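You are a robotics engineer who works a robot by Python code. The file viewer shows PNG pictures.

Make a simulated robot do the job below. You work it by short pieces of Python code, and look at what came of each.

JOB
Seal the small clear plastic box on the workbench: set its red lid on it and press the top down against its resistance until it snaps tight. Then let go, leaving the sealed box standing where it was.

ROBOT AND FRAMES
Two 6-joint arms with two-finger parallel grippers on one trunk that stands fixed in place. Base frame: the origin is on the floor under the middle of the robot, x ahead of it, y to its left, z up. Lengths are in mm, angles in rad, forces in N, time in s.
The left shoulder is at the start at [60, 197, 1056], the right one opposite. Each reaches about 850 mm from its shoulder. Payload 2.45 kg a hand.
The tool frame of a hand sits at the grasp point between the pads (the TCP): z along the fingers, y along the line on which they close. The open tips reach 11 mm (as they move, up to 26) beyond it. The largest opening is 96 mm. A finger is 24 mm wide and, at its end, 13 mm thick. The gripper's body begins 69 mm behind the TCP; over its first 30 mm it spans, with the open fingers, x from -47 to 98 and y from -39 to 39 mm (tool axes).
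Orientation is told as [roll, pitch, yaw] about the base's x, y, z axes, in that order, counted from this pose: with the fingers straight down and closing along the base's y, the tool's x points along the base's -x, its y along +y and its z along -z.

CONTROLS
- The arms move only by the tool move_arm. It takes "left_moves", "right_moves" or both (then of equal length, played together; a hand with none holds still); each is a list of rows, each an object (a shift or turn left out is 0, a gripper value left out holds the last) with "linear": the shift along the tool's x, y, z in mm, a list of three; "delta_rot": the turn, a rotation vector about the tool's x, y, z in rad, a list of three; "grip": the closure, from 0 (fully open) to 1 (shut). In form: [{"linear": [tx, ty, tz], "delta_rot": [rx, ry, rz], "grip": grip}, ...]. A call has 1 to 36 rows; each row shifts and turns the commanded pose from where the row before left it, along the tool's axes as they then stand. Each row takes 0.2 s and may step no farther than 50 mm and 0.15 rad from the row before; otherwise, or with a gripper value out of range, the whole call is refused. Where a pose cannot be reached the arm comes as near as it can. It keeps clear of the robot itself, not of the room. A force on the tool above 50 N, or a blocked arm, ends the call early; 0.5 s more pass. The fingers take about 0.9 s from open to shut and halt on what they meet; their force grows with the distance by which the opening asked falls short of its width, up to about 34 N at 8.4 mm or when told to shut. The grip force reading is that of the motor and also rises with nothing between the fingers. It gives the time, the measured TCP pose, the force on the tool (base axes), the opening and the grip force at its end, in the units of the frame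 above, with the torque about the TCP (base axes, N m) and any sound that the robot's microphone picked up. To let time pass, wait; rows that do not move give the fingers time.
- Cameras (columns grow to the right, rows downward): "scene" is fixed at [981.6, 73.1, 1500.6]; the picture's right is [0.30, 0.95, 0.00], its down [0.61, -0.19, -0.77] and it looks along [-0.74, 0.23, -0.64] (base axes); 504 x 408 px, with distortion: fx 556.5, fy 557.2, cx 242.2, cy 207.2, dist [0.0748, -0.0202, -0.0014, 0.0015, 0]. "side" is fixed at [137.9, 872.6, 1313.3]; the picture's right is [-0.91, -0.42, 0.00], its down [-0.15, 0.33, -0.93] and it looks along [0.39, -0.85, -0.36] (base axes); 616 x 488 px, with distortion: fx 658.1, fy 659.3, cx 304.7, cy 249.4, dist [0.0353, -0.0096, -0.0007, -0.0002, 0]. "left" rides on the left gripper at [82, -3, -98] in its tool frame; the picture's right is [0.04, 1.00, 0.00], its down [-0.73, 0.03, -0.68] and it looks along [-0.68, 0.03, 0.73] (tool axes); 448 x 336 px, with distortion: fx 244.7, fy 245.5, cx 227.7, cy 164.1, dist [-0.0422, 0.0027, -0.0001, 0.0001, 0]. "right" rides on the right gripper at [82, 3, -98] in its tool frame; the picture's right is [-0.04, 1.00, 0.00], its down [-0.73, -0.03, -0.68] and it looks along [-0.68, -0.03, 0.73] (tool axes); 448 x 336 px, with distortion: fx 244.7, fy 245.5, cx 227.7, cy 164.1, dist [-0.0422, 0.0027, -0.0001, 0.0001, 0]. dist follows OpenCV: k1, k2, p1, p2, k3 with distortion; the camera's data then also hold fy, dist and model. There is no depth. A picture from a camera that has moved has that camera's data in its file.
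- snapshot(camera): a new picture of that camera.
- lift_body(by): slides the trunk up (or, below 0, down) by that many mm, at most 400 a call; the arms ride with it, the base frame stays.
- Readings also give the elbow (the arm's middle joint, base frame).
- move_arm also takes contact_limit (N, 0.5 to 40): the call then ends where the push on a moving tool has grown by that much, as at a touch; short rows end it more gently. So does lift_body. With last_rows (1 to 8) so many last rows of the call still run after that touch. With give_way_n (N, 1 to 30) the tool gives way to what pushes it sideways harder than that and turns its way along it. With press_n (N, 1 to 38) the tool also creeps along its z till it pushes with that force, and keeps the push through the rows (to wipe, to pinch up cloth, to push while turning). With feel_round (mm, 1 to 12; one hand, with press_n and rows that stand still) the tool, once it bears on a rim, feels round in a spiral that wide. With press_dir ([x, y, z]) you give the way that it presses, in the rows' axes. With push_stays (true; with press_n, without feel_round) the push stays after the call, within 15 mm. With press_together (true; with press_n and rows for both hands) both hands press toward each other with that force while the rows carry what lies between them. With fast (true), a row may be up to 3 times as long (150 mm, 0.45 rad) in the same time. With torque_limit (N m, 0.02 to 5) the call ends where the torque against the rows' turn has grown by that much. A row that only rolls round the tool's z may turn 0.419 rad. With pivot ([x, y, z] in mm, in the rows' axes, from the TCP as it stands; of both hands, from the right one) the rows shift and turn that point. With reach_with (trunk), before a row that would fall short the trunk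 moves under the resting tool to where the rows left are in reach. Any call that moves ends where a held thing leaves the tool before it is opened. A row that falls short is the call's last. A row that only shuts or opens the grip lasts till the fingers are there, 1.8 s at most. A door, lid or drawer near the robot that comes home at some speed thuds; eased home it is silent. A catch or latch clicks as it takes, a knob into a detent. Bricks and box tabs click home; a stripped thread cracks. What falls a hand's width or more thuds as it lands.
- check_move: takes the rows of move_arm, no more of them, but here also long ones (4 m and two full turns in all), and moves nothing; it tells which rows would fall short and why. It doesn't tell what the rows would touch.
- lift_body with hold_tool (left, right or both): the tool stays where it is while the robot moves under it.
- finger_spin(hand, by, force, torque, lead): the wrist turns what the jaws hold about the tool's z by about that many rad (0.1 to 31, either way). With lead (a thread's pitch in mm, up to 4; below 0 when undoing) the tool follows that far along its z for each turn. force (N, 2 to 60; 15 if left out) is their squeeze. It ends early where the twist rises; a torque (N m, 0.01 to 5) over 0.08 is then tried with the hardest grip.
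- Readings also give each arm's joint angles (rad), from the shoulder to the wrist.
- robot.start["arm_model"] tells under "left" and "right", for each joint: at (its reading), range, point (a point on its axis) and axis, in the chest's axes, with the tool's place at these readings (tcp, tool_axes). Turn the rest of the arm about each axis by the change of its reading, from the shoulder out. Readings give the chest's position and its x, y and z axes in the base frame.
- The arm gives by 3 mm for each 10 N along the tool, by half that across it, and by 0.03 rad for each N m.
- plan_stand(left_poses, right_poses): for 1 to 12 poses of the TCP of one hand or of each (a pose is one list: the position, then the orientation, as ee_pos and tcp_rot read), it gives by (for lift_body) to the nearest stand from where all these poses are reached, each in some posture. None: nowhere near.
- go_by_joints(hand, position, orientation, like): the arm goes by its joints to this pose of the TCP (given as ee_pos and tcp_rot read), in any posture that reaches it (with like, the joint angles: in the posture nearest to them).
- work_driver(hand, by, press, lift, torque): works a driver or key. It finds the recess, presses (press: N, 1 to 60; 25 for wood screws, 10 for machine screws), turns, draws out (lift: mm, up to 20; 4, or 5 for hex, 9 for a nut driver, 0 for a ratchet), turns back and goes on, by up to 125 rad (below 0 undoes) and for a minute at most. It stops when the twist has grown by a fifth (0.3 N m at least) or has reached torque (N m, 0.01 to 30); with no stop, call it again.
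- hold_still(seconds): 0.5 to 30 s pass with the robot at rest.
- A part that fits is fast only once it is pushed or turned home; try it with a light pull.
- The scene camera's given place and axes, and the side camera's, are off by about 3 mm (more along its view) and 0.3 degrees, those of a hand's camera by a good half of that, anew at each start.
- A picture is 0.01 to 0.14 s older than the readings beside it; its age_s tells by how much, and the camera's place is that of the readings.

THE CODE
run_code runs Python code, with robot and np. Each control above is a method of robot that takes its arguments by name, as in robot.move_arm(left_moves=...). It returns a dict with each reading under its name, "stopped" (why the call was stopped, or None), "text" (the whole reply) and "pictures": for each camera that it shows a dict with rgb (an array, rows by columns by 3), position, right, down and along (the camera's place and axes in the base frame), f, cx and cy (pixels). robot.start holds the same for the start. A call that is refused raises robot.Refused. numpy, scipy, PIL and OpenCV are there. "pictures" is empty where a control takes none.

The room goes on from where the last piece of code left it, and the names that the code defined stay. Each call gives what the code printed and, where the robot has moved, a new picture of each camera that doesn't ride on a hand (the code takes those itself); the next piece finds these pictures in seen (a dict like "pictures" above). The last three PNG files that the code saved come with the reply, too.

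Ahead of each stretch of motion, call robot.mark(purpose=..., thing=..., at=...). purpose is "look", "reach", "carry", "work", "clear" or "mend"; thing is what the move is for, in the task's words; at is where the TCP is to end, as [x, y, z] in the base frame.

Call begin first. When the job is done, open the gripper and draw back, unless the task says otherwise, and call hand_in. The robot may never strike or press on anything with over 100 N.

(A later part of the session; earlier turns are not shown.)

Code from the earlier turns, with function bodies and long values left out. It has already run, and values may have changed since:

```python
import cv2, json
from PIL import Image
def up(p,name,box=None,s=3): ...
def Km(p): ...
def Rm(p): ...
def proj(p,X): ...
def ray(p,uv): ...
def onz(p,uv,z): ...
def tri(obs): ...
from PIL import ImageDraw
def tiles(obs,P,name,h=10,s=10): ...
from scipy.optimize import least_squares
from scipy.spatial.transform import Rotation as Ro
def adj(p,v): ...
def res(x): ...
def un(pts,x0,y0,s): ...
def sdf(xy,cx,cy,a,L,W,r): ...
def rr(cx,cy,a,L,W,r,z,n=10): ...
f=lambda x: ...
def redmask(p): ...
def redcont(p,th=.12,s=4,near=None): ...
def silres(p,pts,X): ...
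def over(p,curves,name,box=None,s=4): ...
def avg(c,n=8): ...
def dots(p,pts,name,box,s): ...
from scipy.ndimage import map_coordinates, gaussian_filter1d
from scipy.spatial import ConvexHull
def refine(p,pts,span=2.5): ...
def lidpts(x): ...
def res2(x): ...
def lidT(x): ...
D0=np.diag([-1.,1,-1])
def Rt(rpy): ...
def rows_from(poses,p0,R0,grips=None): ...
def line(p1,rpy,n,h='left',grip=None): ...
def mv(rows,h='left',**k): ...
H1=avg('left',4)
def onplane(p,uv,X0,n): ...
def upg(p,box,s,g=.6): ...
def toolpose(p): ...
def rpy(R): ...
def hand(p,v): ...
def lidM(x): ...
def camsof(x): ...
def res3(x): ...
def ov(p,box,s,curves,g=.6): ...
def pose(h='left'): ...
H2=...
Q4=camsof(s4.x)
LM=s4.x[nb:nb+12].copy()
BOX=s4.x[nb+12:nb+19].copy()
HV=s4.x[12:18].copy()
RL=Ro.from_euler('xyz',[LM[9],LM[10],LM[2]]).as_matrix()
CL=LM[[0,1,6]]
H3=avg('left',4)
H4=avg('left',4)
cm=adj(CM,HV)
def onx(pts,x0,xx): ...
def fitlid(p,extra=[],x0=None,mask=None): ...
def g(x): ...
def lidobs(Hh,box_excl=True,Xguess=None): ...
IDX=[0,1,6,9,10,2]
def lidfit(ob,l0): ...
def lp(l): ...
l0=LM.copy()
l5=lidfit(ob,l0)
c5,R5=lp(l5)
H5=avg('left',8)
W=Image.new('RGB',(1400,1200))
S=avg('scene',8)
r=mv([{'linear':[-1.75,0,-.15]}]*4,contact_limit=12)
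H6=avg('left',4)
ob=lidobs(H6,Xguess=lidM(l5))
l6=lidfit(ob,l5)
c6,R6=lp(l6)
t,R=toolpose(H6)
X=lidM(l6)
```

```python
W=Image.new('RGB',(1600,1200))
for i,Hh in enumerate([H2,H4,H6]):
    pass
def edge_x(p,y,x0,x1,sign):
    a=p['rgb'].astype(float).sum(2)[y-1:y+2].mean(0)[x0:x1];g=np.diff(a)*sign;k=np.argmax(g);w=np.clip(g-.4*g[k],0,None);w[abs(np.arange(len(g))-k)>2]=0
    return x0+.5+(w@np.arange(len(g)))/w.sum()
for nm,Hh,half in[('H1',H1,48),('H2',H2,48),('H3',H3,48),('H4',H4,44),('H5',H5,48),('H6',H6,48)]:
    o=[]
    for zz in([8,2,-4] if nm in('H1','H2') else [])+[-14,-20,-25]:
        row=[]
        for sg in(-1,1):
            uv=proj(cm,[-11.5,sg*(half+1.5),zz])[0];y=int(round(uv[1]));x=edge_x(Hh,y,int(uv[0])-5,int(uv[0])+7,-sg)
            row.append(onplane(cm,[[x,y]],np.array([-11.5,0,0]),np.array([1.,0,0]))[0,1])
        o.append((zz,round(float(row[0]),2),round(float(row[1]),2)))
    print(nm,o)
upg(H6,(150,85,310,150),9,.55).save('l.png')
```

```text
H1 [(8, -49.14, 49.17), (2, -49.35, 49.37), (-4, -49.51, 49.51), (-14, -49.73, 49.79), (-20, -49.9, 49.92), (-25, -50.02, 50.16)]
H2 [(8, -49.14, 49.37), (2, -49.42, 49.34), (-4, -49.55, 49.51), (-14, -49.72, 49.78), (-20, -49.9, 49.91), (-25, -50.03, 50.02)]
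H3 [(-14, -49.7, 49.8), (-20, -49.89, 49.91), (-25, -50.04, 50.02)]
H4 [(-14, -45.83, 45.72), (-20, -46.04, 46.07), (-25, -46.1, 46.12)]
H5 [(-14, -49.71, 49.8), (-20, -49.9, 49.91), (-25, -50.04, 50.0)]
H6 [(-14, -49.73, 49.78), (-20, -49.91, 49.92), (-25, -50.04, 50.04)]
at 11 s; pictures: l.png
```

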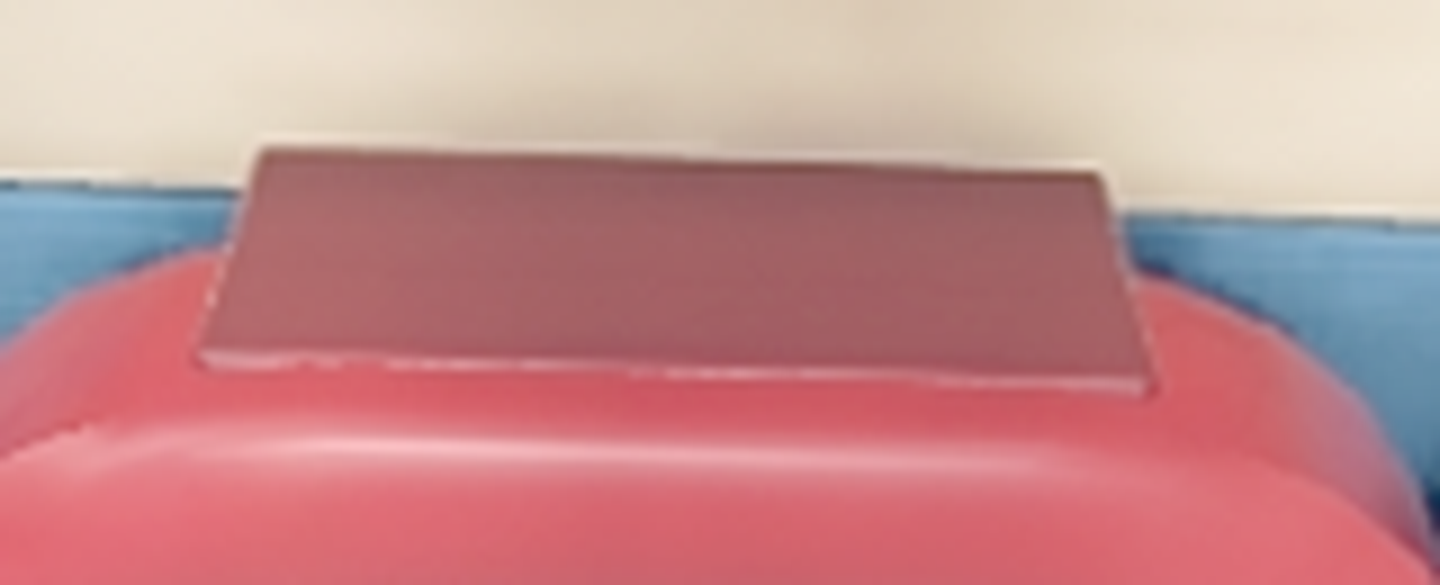

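```python
c6=(c5+c6)/2;R6=Ro.from_euler('xyz',[0,.045,.785]).as_matrix()
p0,R0=pose();p0=p0+R6@[1.5,0,0]
poses=[]
for ub,vb,ph,zz in[(-56.5,49.3,-2,9),(-55,51,-6,11),(-50.5,51.3,-11,12),(-45,51.3,-16,12.5),(-40,51.3,-20.5,12.5),(-37.5,51.3,-22.5,12.5)]:
    Rz=Ro.from_euler('z',ph,degrees=True).as_matrix()
    q=np.array([ub,vb,zz])-Rz@[12,48,0];print(q,q+Rz@[12,-48,0])
    poses.append((c6+R6@q,R6@Rz@D0))
rows=rows_from(poses,p0,R0);print(robot.check_move(left_moves=rows)['text'])
robot.mark(purpose='mend',thing='red lid',at=poses[-1][0].tolist())
r=mv(rows,contact_limit=10)
H7=avg('left',4)
ob=lidobs(None,Xguess=lidM(l5));l7=lidfit(ob,l5);c7,R7=lp(l7);t,R=toolpose(H7);print(t,rpy(R),R7.T@(t-c7),RL.T@(c7-CL))
X=lidM(l7)
ov(hand(H7,HV),(90,40,360,260),5,[X[:40],X[40:80]],.8).save('l.png')
ov(ob[1][0],(165,370,385,488),6,[X[:40],X[40:80]],.8).save('sd.png')
```

```text
[-70.168   1.748   9.   ] [-59.85  -46.642   9.   ]
[-71.952   4.517  11.   ] [-65.035 -44.474  11.   ]
[-71.438   6.472  12.   ] [-68.818 -42.936  12.   ]
[-69.766   8.467  12.5  ] [-71.461 -40.981  12.5  ]
[-68.05   10.542  12.5  ] [-73.62  -38.621  12.5  ]
[-66.955  11.546  12.5  ] [-74.238 -37.392  12.5  ]
every row is in reach
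time: 13.2
left_ee_pos: [355.5, 328.8, 881.6]
left_tcp_rot: [-0.017, 0.04, 0.399]
left_contact_force: [0.2, 0.3, 0.6]
left_torque: [0.02, 0.03, 0.0]
left_gripper_width: 96.3
left_grasp_force: 0.1
left_joint angles: [0.36, 0.3, 0.0, 2.244, -0.578, 0.59, 0.527]
left_elbow: [180.3, 348.4, 1333.2]
left joints allow a turn about the tool's z of: [3.491, -2.443]
chest position: [0.2, -0.2, 1054.2]
lid [411.584 366.4   864.666  -0.003   0.045   0.786] res [np.float64(0.09), np.float64(0.11)]
[356.824 327.453 882.005] [-0.018  0.041  0.399] [-66.966  11.158  14.397] [ 2.391 -0.389  0.12 ]
at 13 s; pictures: scene, side, l.png, sd.png
```

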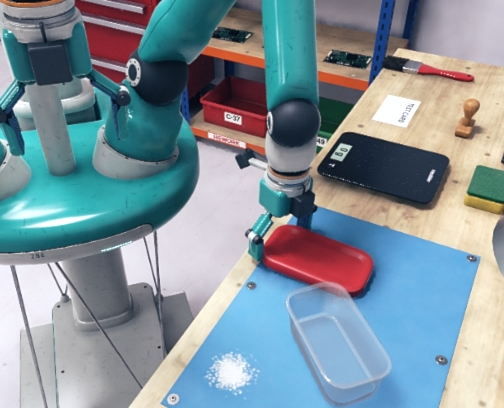

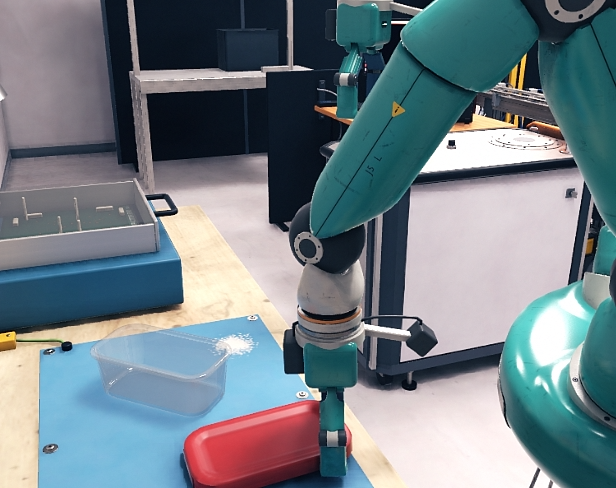

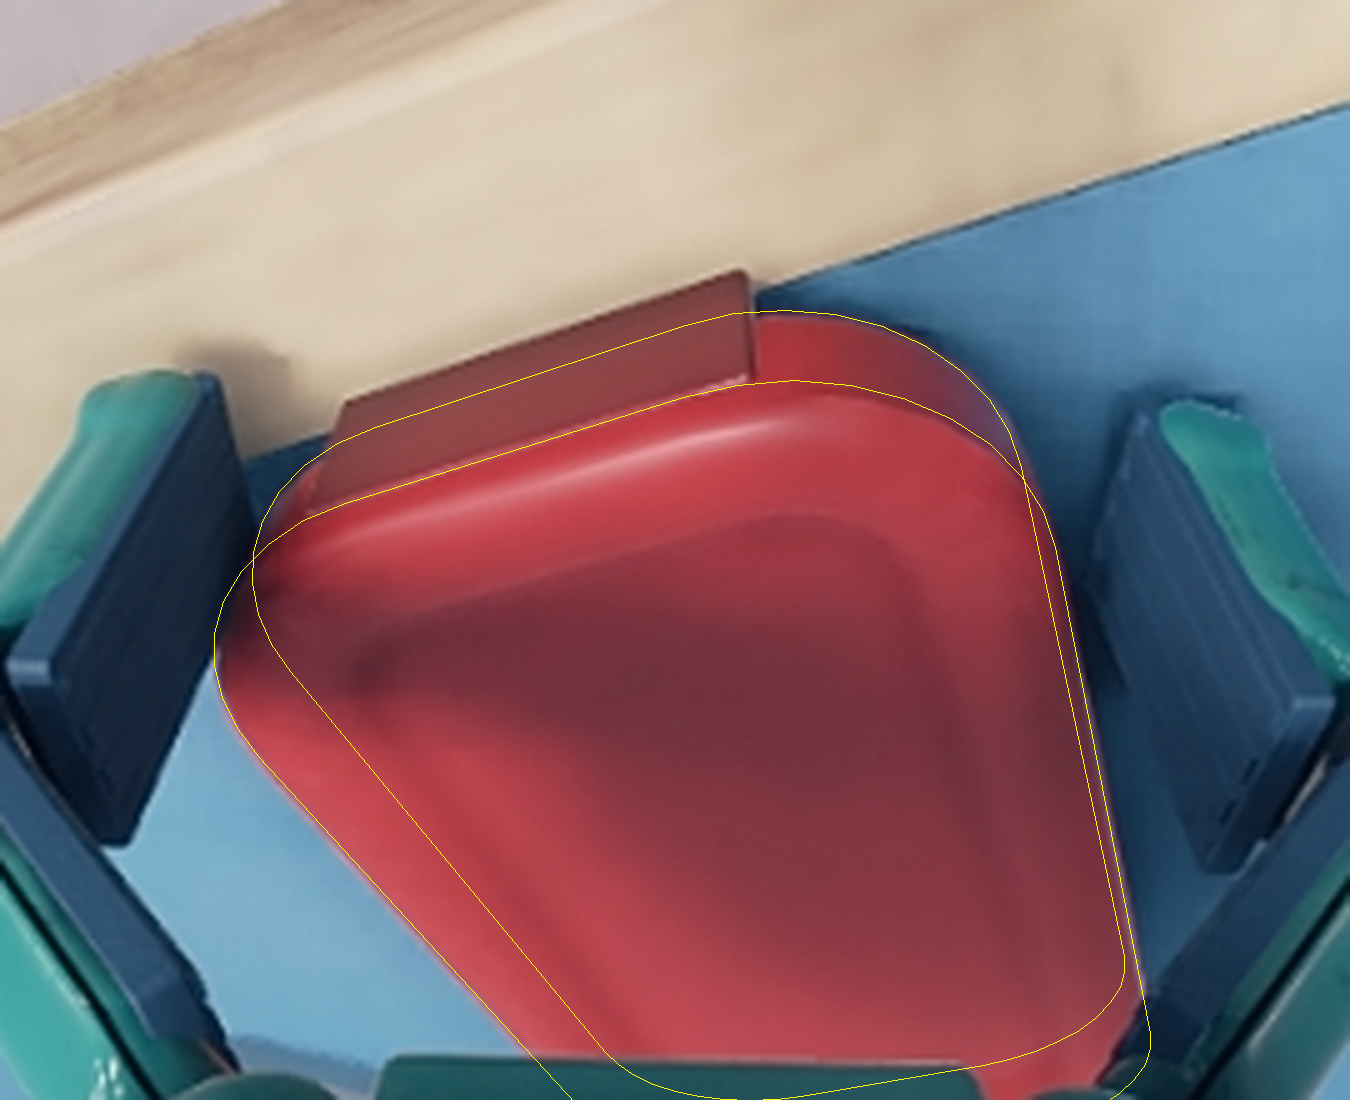

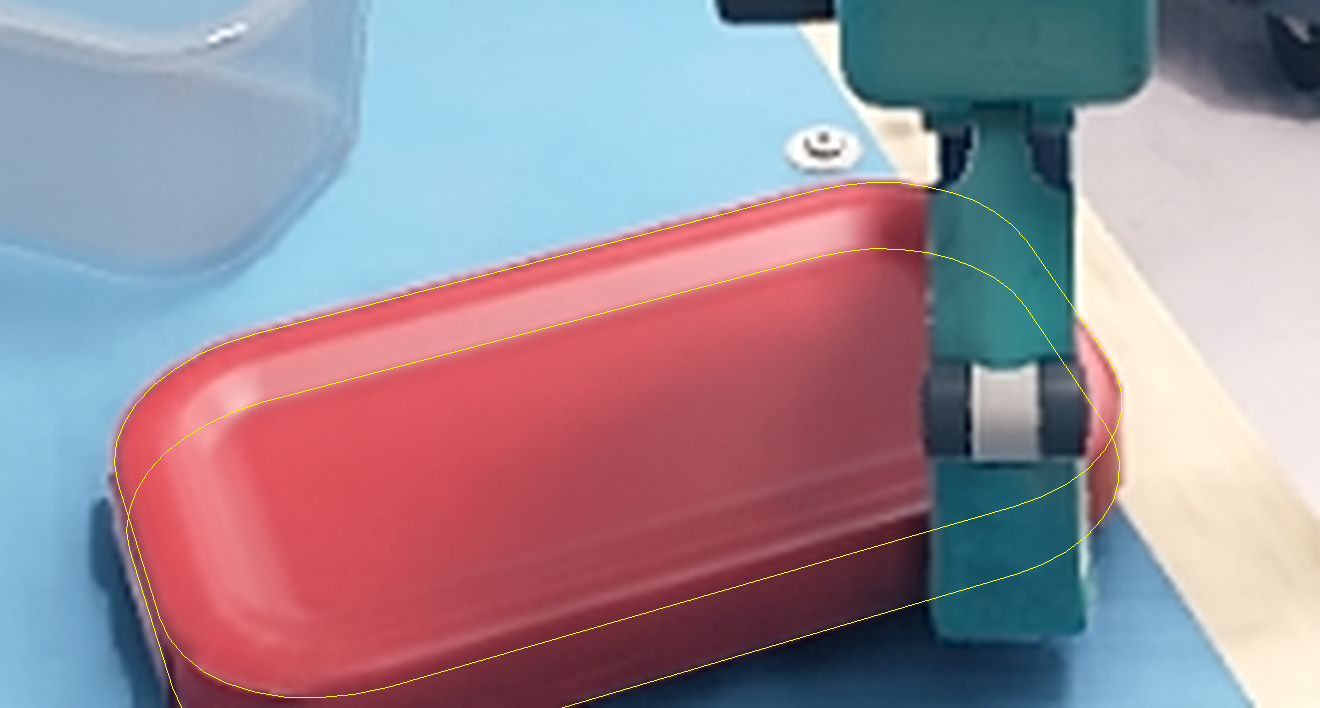

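```python
robot.mark(purpose='reach',thing='red lid',at=t.tolist())
r=mv([{'grip':0.167}])
H8=avg('left',4)
ob=lidobs(None,Xguess=lidM(l7));l8=lidfit(ob,l7);c8,R8=lp(l8);t,R=toolpose(H8);print(t,rpy(R),R8.T@(t-c8),RL.T@(c8-CL))
X=lidM(l8)
ov(hand(H8,HV),(90,40,360,260),5,[X[:40],X[40:80]],.8).save('l.png')
```

```text
time: 14.1
left_ee_pos: [355.3, 328.4, 881.5]
left_tcp_rot: [-0.016, 0.042, 0.398]
left_contact_force: [0.3, 0.3, -0.8]
left_mean force: [-0.08, 0.19, 0.3]
left_torque: [0.0, 0.04, 0.02]
left_gripper_width: 85.3
left_grasp_force: 16.3
left_joint angles: [0.358, 0.3, 0.0, 2.244, -0.579, 0.592, 0.531]
left_elbow: [180.3, 348.4, 1333.2]
left joints allow a turn about the tool's z of: [3.491, -2.443]
chest position: [0.3, -0.2, 1054.3]
lid [412.592 364.023 864.996  -0.017   0.044   0.795] res [np.float64(0.11), np.float64(0.1)]
[356.607 327.086 881.864] [-0.016  0.041  0.399] [-66.256  13.87   14.177] [ 1.41  -2.783  0.403]
at 14 s; pictures: scene, side, l.png
```

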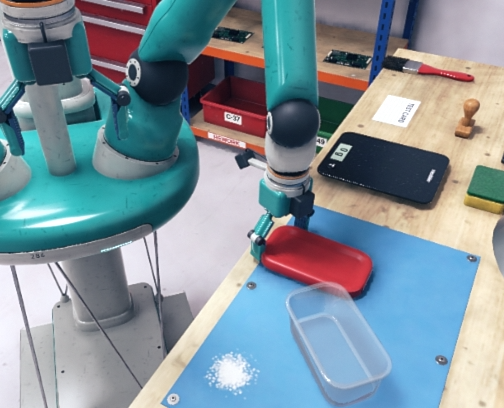

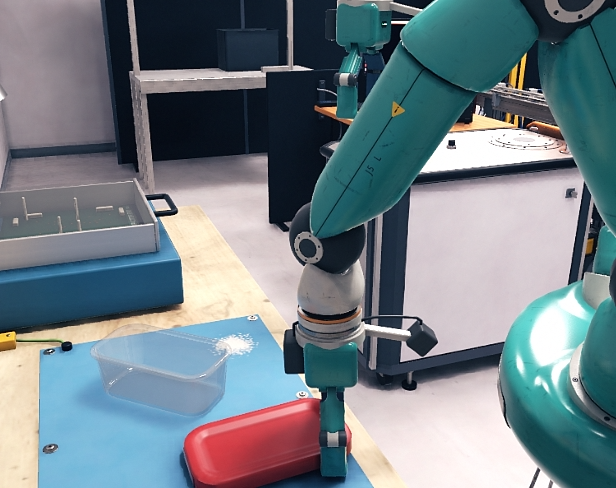

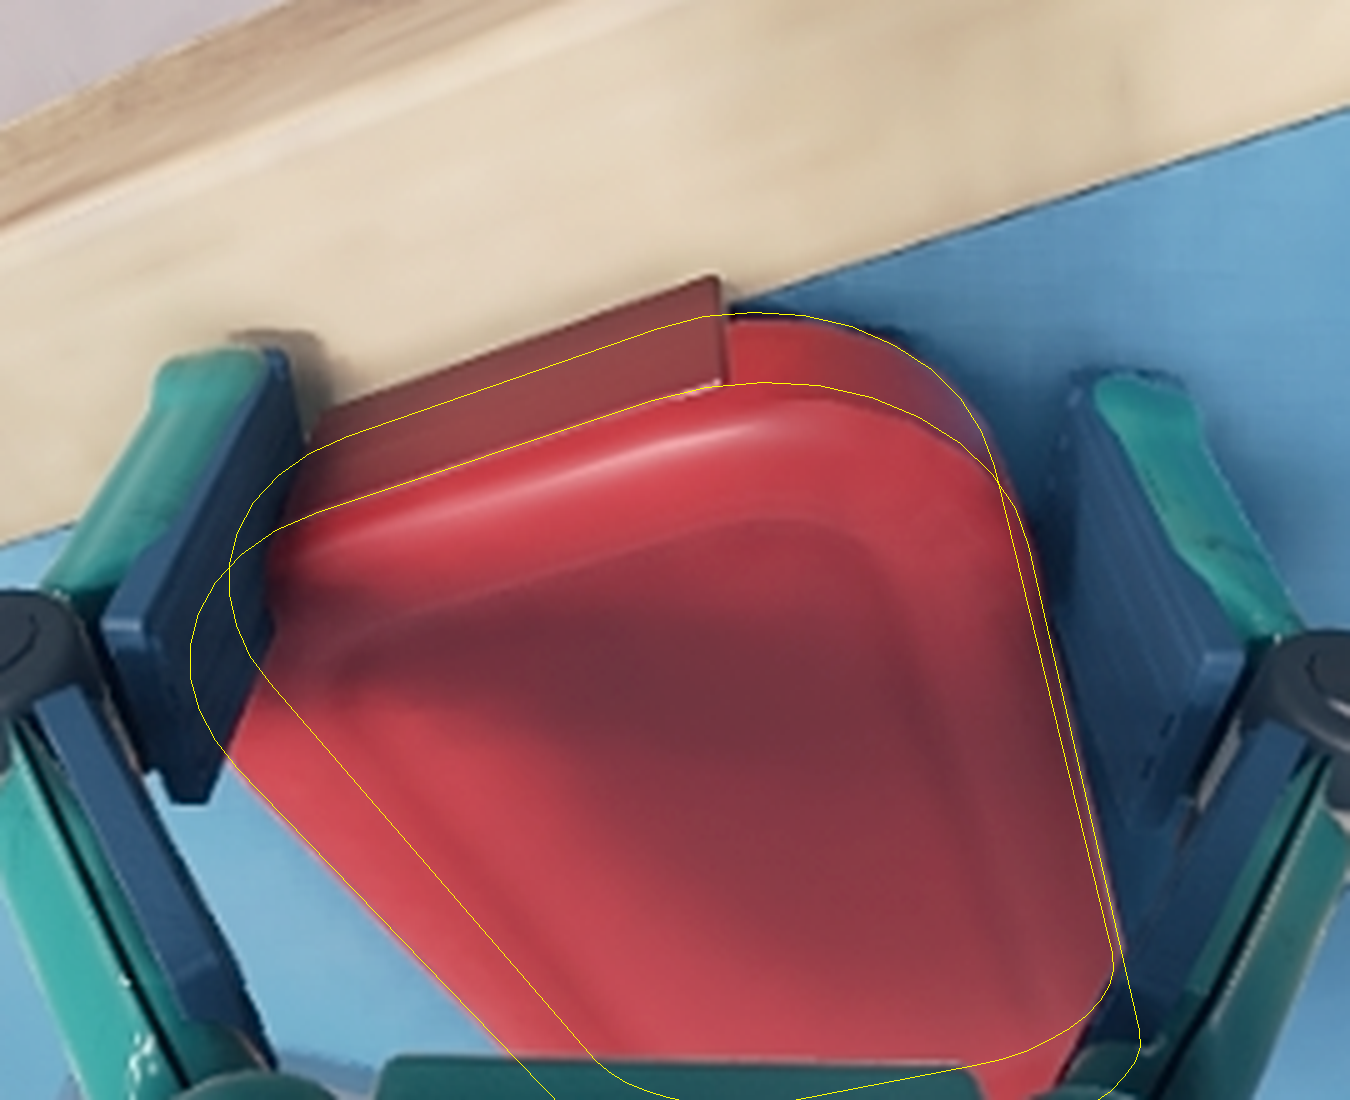

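```python
t,R=pose();tg=t+[0,0,38]
robot.mark(purpose='carry',thing='red lid',at=tg.tolist())
r=mv(line(tg,[0,0,.399],5))
H9=avg('left',4)
def moved(l,Ha,Hb):
    ta,Ra=toolpose(Ha);tb,Rb=toolpose(Hb);c,Rr=lp(l);D=Rb@Ra.T;o=l.copy();o[[0,1,6]]=tb+D@(c-ta);o[[9,10,2]]=Ro.from_matrix(D@Rr).as_euler('xyz');return o
lg=moved(l8,H8,H9);print(lg[IDX])
ob=lidobs(None,Xguess=lidM(lg));l9=lidfit(ob,lg);c9,R9=lp(l9);t,R=toolpose(H9);print(t,rpy(R),R9.T@(t-c9))
X=lidM(l9)
ov(hand(H9,HV),(90,40,360,260),4,[X[:40],X[40:80]],.8).save('l.png')
ov(ob[1][0],(165,350,385,488),6,[X[:40],X[40:80]],.8).save('sd.png')
ov(ob[0][0],(240,190,400,320),7,[],.8).save('s.png')
```

```text
time: 15.6
left_ee_pos: [355.7, 328.1, 918.4]
left_tcp_rot: [-0.001, 0.004, 0.396]
left_contact_force: [0.0, 0.5, -0.8]
left_torque: [-0.04, 0.01, 0.01]
left_gripper_width: 85.3
left_grasp_force: 16.5
left_joint angles: [0.309, 0.194, 0.0, 2.248, -0.557, 0.667, 0.525]
left_elbow: [154.0, 335.9, 1347.0]
left joints allow a turn about the tool's z of: [3.491, -2.443]
chest position: [0.4, -0.2, 1054.2]
[411.731 364.676 905.617  -0.016   0.      0.792]
lid [413.867 365.036 905.143  -0.019   0.005   0.791] res [np.float64(0.09), np.float64(0.08)]
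[355.176 327.405 919.605] [0.002 0.001 0.397] [-68.102  14.997  14.389]
at 16 s; pictures: scene, side, l.png, sd.png, s.png
```

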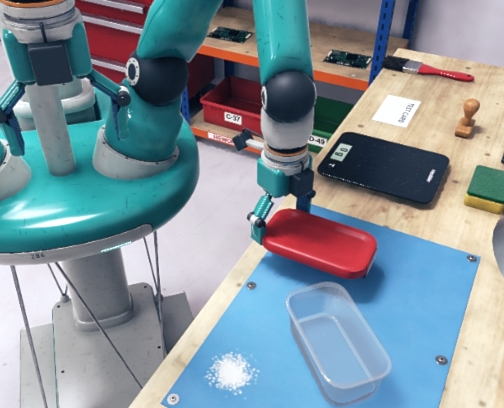

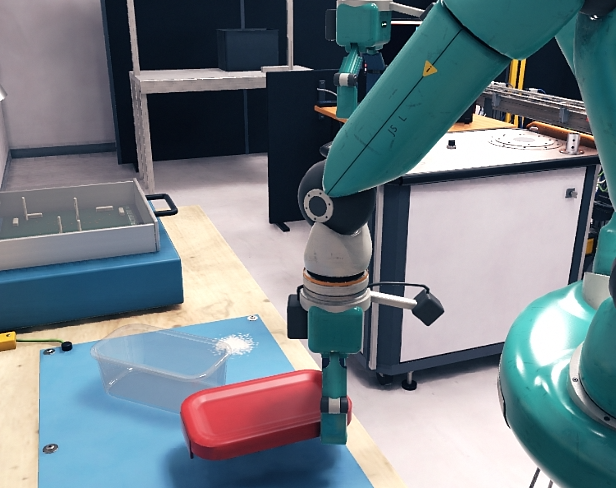

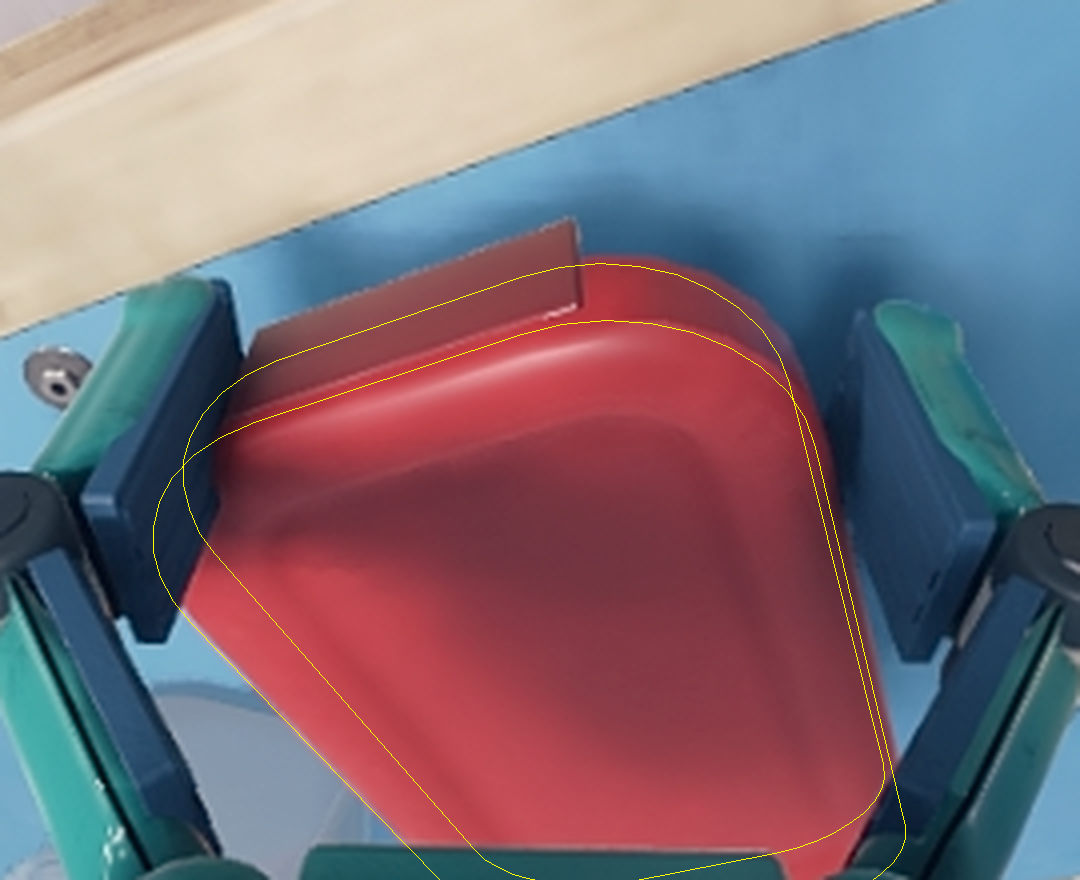

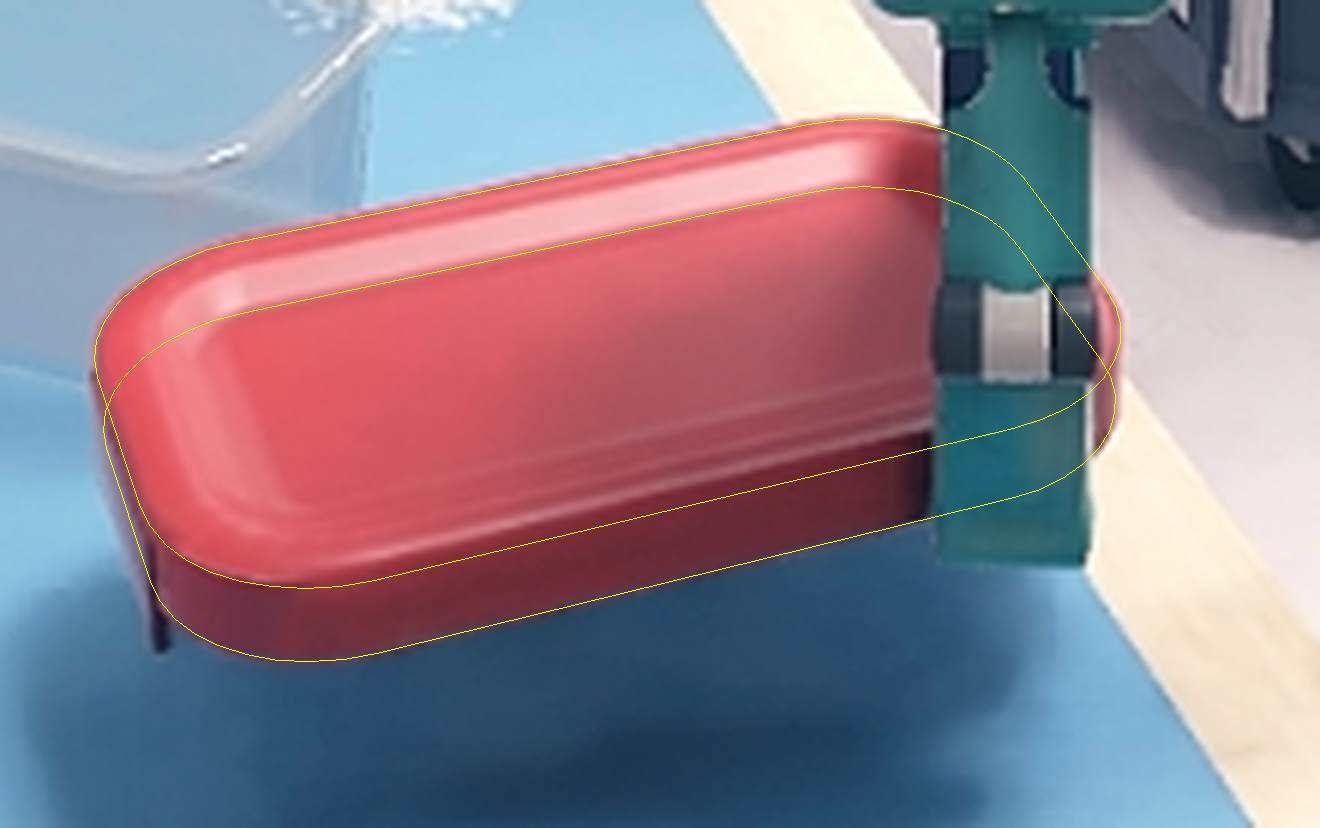

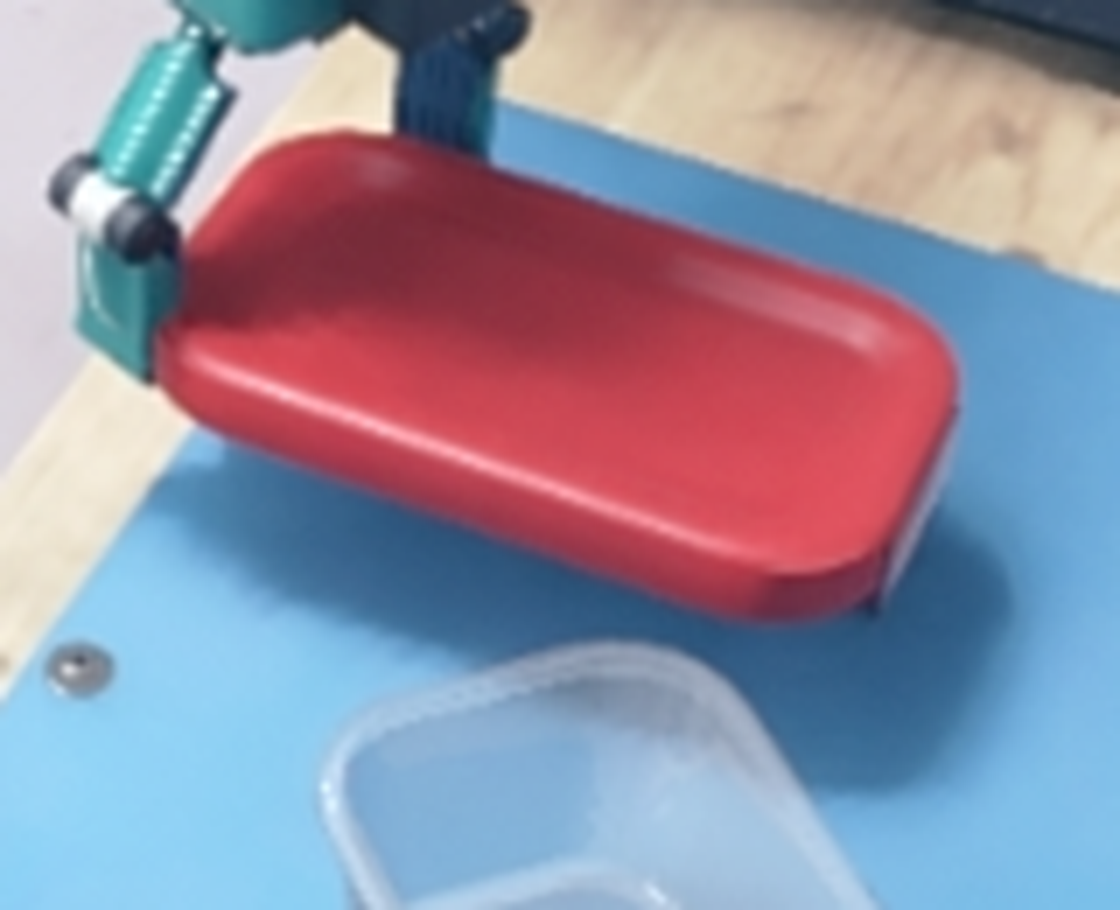

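```python
def enh(p,box,s,curves=[],pts=None):
    a=p['rgb'][box[1]:box[3],box[0]:box[2]].astype(float);v=a[...,0]/(a[...,2]+1)
    lo,hi=np.percentile(v,2),min(np.percentile(v,97),.95);v=np.clip((v-lo)/(hi-lo),0,1)
    im=Image.fromarray((v*255).astype(np.uint8)).convert('RGB');im=im.resize((im.width*s,im.height*s),Image.BICUBIC);d=ImageDraw.Draw(im)
    for X in curves:
        uv=(proj(p,X)-box[:2]+.5)*s;d.line([tuple(u) for u in np.vstack([uv,uv[:1]])],fill='yellow')
    if pts is not None:
        for u in (pts-box[:2]+.5)*s: d.ellipse([u[0]-1.5,u[1]-1.5,u[0]+1.5,u[1]+1.5],fill='red')
    return im
def dense(X,step=3):
    X=np.vstack([X,X[:1]]);d=np.r_[0,np.cumsum(np.linalg.norm(np.diff(X,axis=0),axis=1))];t=np.arange(0,d[-1],step)
    return np.stack([np.interp(t,d,X[:,k]) for k in range(3)],1)
def rimedges(p,B):
    a=p['rgb'].astype(float);v=a[...,0]/(a[...,2]+1);uv=proj(p,dense(rr(*B)));tn=np.roll(uv,-1,0)-np.roll(uv,1,0);n=np.c_[tn[:,1],-tn[:,0]];n/=np.linalg.norm(n,axis=1)[:,None]
    if (n[0]@(uv[0]-uv.mean(0)))<0:n=-n
    t=np.linspace(-2.5,2.5,41);o=[]
    for u,m in zip(uv,n):
        q=u+t[:,None]*m;pr=map_coordinates(v,[q[:,1],q[:,0]],order=1,mode='nearest')
        if pr.max()>.97: continue
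        g=-np.gradient(gaussian_filter1d(pr,3,mode='nearest'));k=g.argmax()
        if k<4 or k>36 or pr[:k].max()-pr[k:].min()<.04: continue
        w=np.clip(g-.5*g.max(),0,None);o.append(u+m*(w@t)/w.sum())
    return np.array(o)
RE={c:rimedges(Q4[c],BOX) for c in['scene','side','left']}
def rimpts(x): return np.vstack([rr(*x[:6],x[6]),rr(*x[:6],x[6]-x[7])])
for cs in(['scene','side','left'],['scene','side']):
    g=lambda x:np.concatenate([silres(Q4[c],RE[c],rimpts(x)) for c in cs])
    zb=least_squares(g,np.r_[BOX,3],loss='soft_l1',f_scale=.3,x_scale='jac');print(cs,zb.x,np.median(abs(g(zb.x))))
B2=zb.x.copy();X=rimpts(B2)
enh(Q4['scene'],(275,272,402,408),8,[X[:40]],RE['scene']).save('s.png')
enh(Q4['side'],(80,315,242,425),8,[X[:40]],RE['side']).save('sd.png')
```

```text
['scene', 'side', 'left'] [580.914 316.495   0.033 160.743  88.893  25.734 920.912   3.658] 0.18550102559393622
['scene', 'side'] [580.921 316.477   0.034 160.519  88.268  25.453 921.13    4.176] 0.1860334995204056
at 16 s; pictures: s.png, sd.png
```

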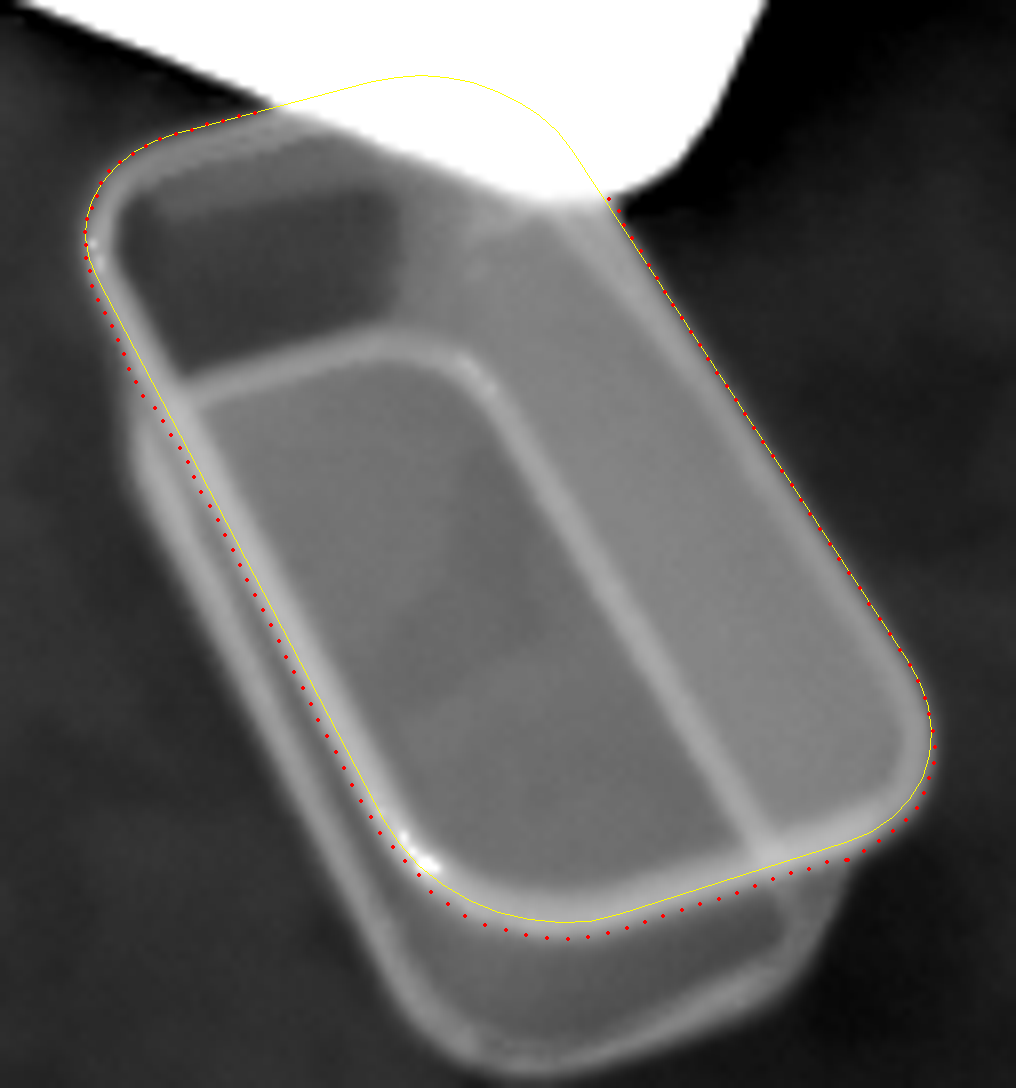

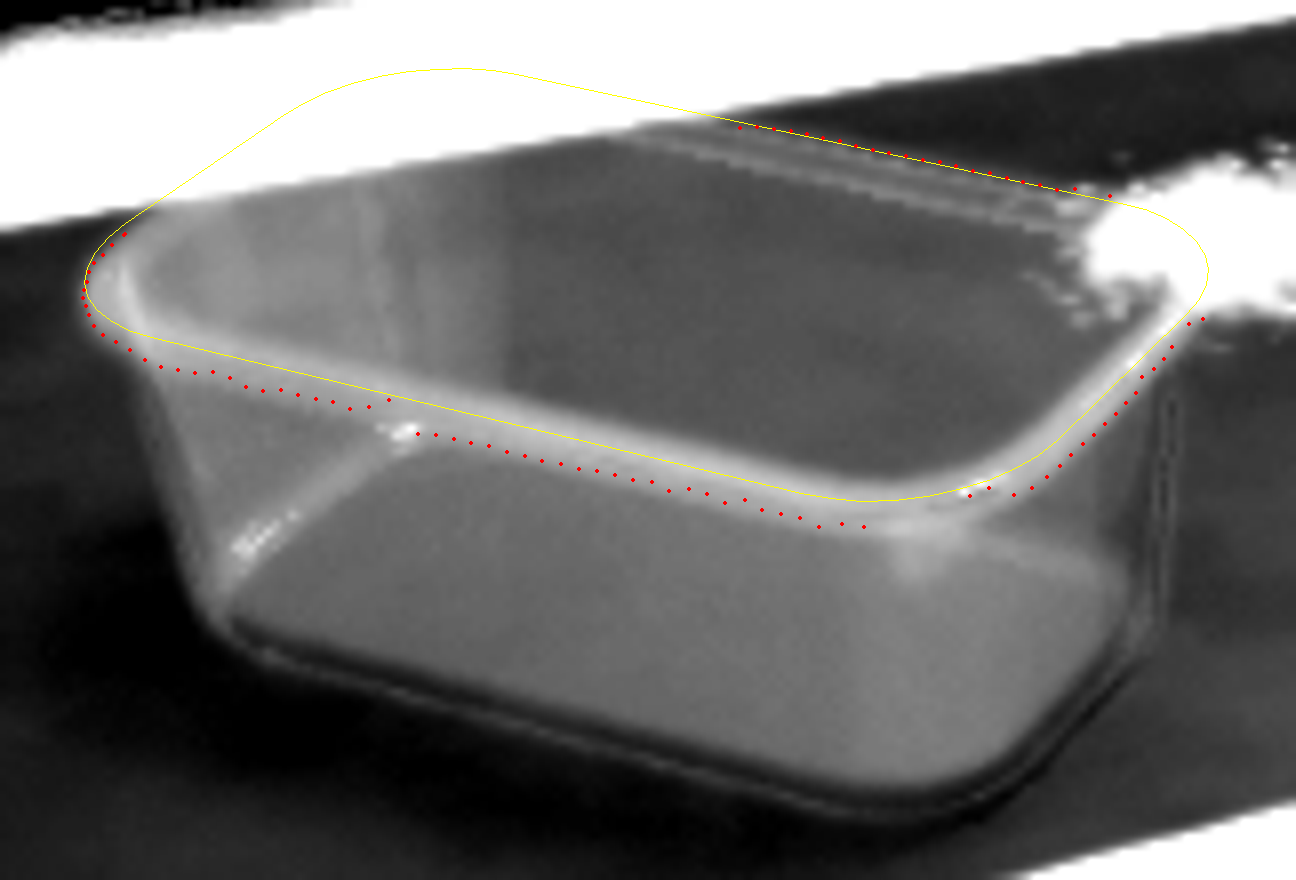

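```python
BC=np.array([580.9,316.5]);BY=.032;BZ=921.
t,R=pose()
def tcp_for(cn,Rn,c,Rr,t,R):
    D=Rn@Rr.T;return cn+D@(t-c),D@R
n=15;poses=[];ss=lambda u:(lambda v:v*v*(3-2*v))(np.clip(u,0,1))
w=Ro.from_matrix(R9.T@Ro.from_euler('z',BY).as_matrix()).as_rotvec()
for i in range(1,n+1):
    u=ss((i-1.5)/(n-2.5));zz=c9[2]+(958-c9[2])*ss(i/5.5)-16*ss((i-9)/6)
    cn=np.r_[c9[:2]+(BC-c9[:2])*u,zz];Rn=R9@Ro.from_rotvec(w*u).as_matrix()
    poses.append(tcp_for(cn,Rn,c9,R9,t,R))
    e=rr(0,0,0,172,98,30,0)@Rn.T+cn;print(i,cn.round(),round(sdf(e,*B2[:6]).min()),end=' | ')
rows=rows_from(poses,t,R);c=robot.check_move(left_moves=rows)['text'];print(c)
if 'every row' in c:
    robot.mark(purpose='carry',thing='red lid',at=poses[-1][0].tolist())
    r=mv(rows)
    H10=avg('left',4);lg=moved(l9,H9,H10);print(lg[IDX])
    ob=lidobs(None,Xguess=lidM(lg));l10=lidfit(ob,lg);c10,R10=lp(l10);t,R=toolpose(H10);print(t,rpy(R),R10.T@(t-c10))
    X=lidM(l10)
    ov(hand(H10,HV),(90,40,360,260),4,[X[:40],rimpts(B2)[:40]],.8).save('l.png')
    ov(ob[1][0],(70,280,270,430),6,[X[:40],X[40:80]],.8).save('sd.png')
    ov(ob[0][0],(260,240,420,408),6,[X[:40],X[40:80]],.8).save('s.png')
```

```text
1 [414. 365. 910.] 27 | 2 [415. 365. 921.] 26 | 3 [421. 363. 935.] 20 | 4 [431. 360. 948.] 7 | 5 [446. 356. 957.] -8 | 6 [463. 351. 958.] -20 | 7 [482. 345. 958.] -32 | 8 [502. 339. 958.] -43 | 9 [522. 334. 958.] -42 | 10 [541. 328. 957.] -34 | 11 [557. 324. 954.] -21 | 12 [569. 320. 950.] -7 | 13 [578. 317. 946.] 2 | 14 [581. 316. 943.] 5 | 15 [581. 316. 942.] 5 | every row is in reach
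time: 18.9
left_ee_pos: [513.5, 329.8, 954.5]
left_tcp_rot: [0.023, 0.002, -0.365]
left_contact_force: [-0.5, 0.2, 0.2]
left_torque: [-0.01, 0.03, 0.0]
left_gripper_width: 85.3
left_grasp_force: 16.6
left_joint angles: [0.173, 0.51, 0.0, 1.599, -0.436, 1.004, -0.307]
left_elbow: [251.2, 320.5, 1301.2]
left joints allow a turn about the tool's z of: [2.618, -3.316]
chest position: [0.4, -0.1, 1054.3]
[583.009 316.605 940.576   0.002  -0.003   0.028]
Traceback (most recent call last):
  File "code32", line 18, in <module>
    ob=lidobs(None,Xguess=lidM(lg));l10=lidfit(ob,lg);c10,R10=lp(l10);t,R=toolpose(H10);print(t,rpy(R),R10.T@(t-c10))
  File "code24", line 7, in lidobs
    p=dict(Q4[c],rgb=avg(c,3)['rgb']);u=redcont(p,near=tuple(proj(p,Xguess.mean(0))[0]));u=refine(p,u);u=u[~np.isnan(u[:,0])]
                                        ~~~~~~~^^^^^^^^^^^^^^^^^^^^^^^^^^^^^^^^^^^^^^^^^
  File "code4", line 52, in redcont
    c=max(cs,key=cv2.contourArea)[:,0]; c=(c+.5)/s-.5;h,w=p['rgb'].shape[:2]
      ~~~^^^^^^^^^^^^^^^^^^^^^^^^
ValueError: max() iterable argument is empty
at 19 s; pictures: scene, side
```

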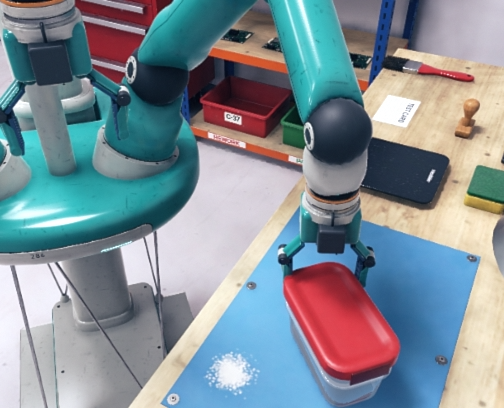

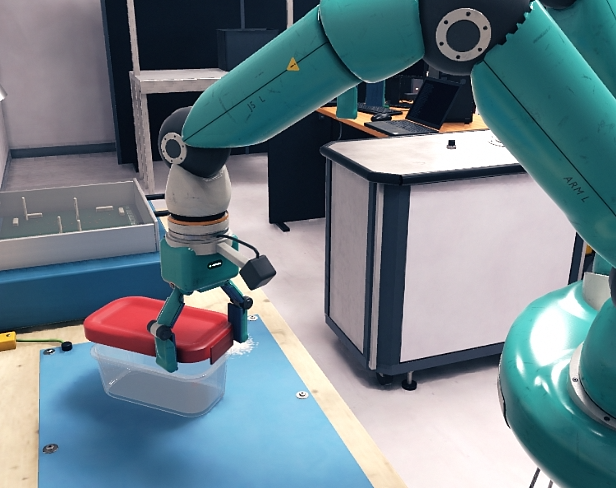

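```python
def redall(p,Xg,th=.12,s=4):
    m=cv2.resize(redmask(p),None,fx=s,fy=s,interpolation=cv2.INTER_CUBIC)>th
    cs=cv2.findContours(m.astype(np.uint8),cv2.RETR_EXTERNAL,cv2.CHAIN_APPROX_NONE)[0]
    u=np.vstack([(c[::8,0]+.5)/s-.5 for c in cs if cv2.contourArea(c)>800]);d=silres(p,u,Xg);u=u[abs(d)<4]
    a=p['rgb'].astype(float);e=ConvexHull(proj(p,Xg)).equations;out=[];t=np.linspace(-2.5,2.5,41)
    for x in u:
        n=e[np.argmax(e[:,:2]@x+e[:,2]),:2];q=x+t[:,None]*n
        v=map_coordinates(a[...,0]-(a[...,1]+a[...,2])/2,[q[:,1],q[:,0]],order=1,mode='nearest')
        gr=-np.gradient(gaussian_filter1d(v,3,mode='nearest'))
        if v[0]-v[-1]<25: continue
        w=np.clip(gr-.5*gr.max(),0,None);out.append(x+n*(w@t)/w.sum())
    return np.array(out)
def plates(l):
    c,Rr=lp(l);return [np.array([[a*sg,b,z] for a in(82,86) for b in(-25,25) for z in(-10,2)])@Rr.T+c for sg in(1,-1)]
def measure(lg,show=True):
    ps=[dict(Q4[c],rgb=avg(c,4)['rgb']) for c in['scene','side']]
    for it in range(2):
        ob=[]
        for p in ps:
            u=redall(p,lidM(lg))
            for Pl in plates(lg): u=u[silres(p,u,Pl)>1]
            ob.append((p,u))
        lg=lidfit(ob,lg)
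    X=lidM(lg)
    if show:
        ov(ob[1][0],(70,280,270,430),6,[X[:40],X[40:80]],.8).save('sd.png')
        ov(ob[0][0],(260,240,420,408),6,[X[:40],X[40:80]],.8).save('s.png')
    return lg,ob
l10,ob=measure(lg);c10,R10=lp(l10);t,R=toolpose(H10);print(t,rpy(R),R10.T@(t-c10))
ov(hand(H10,HV),(90,20,360,260),4,[lidM(l10)[:40],rimpts(B2)[:40]],.8).save('l.png')
```

```text
lid [581.476 316.053 941.275   0.007  -0.004   0.03 ] res [np.float64(0.08), np.float64(0.1)]
lid [581.475 316.056 941.273   0.007  -0.004   0.031] res [np.float64(0.1), np.float64(0.11)]
[514.466 329.641 954.783] [ 0.024  0.001 -0.366] [-66.503  15.721  13.693]
at 19 s; pictures: sd.png, s.png, l.png
```

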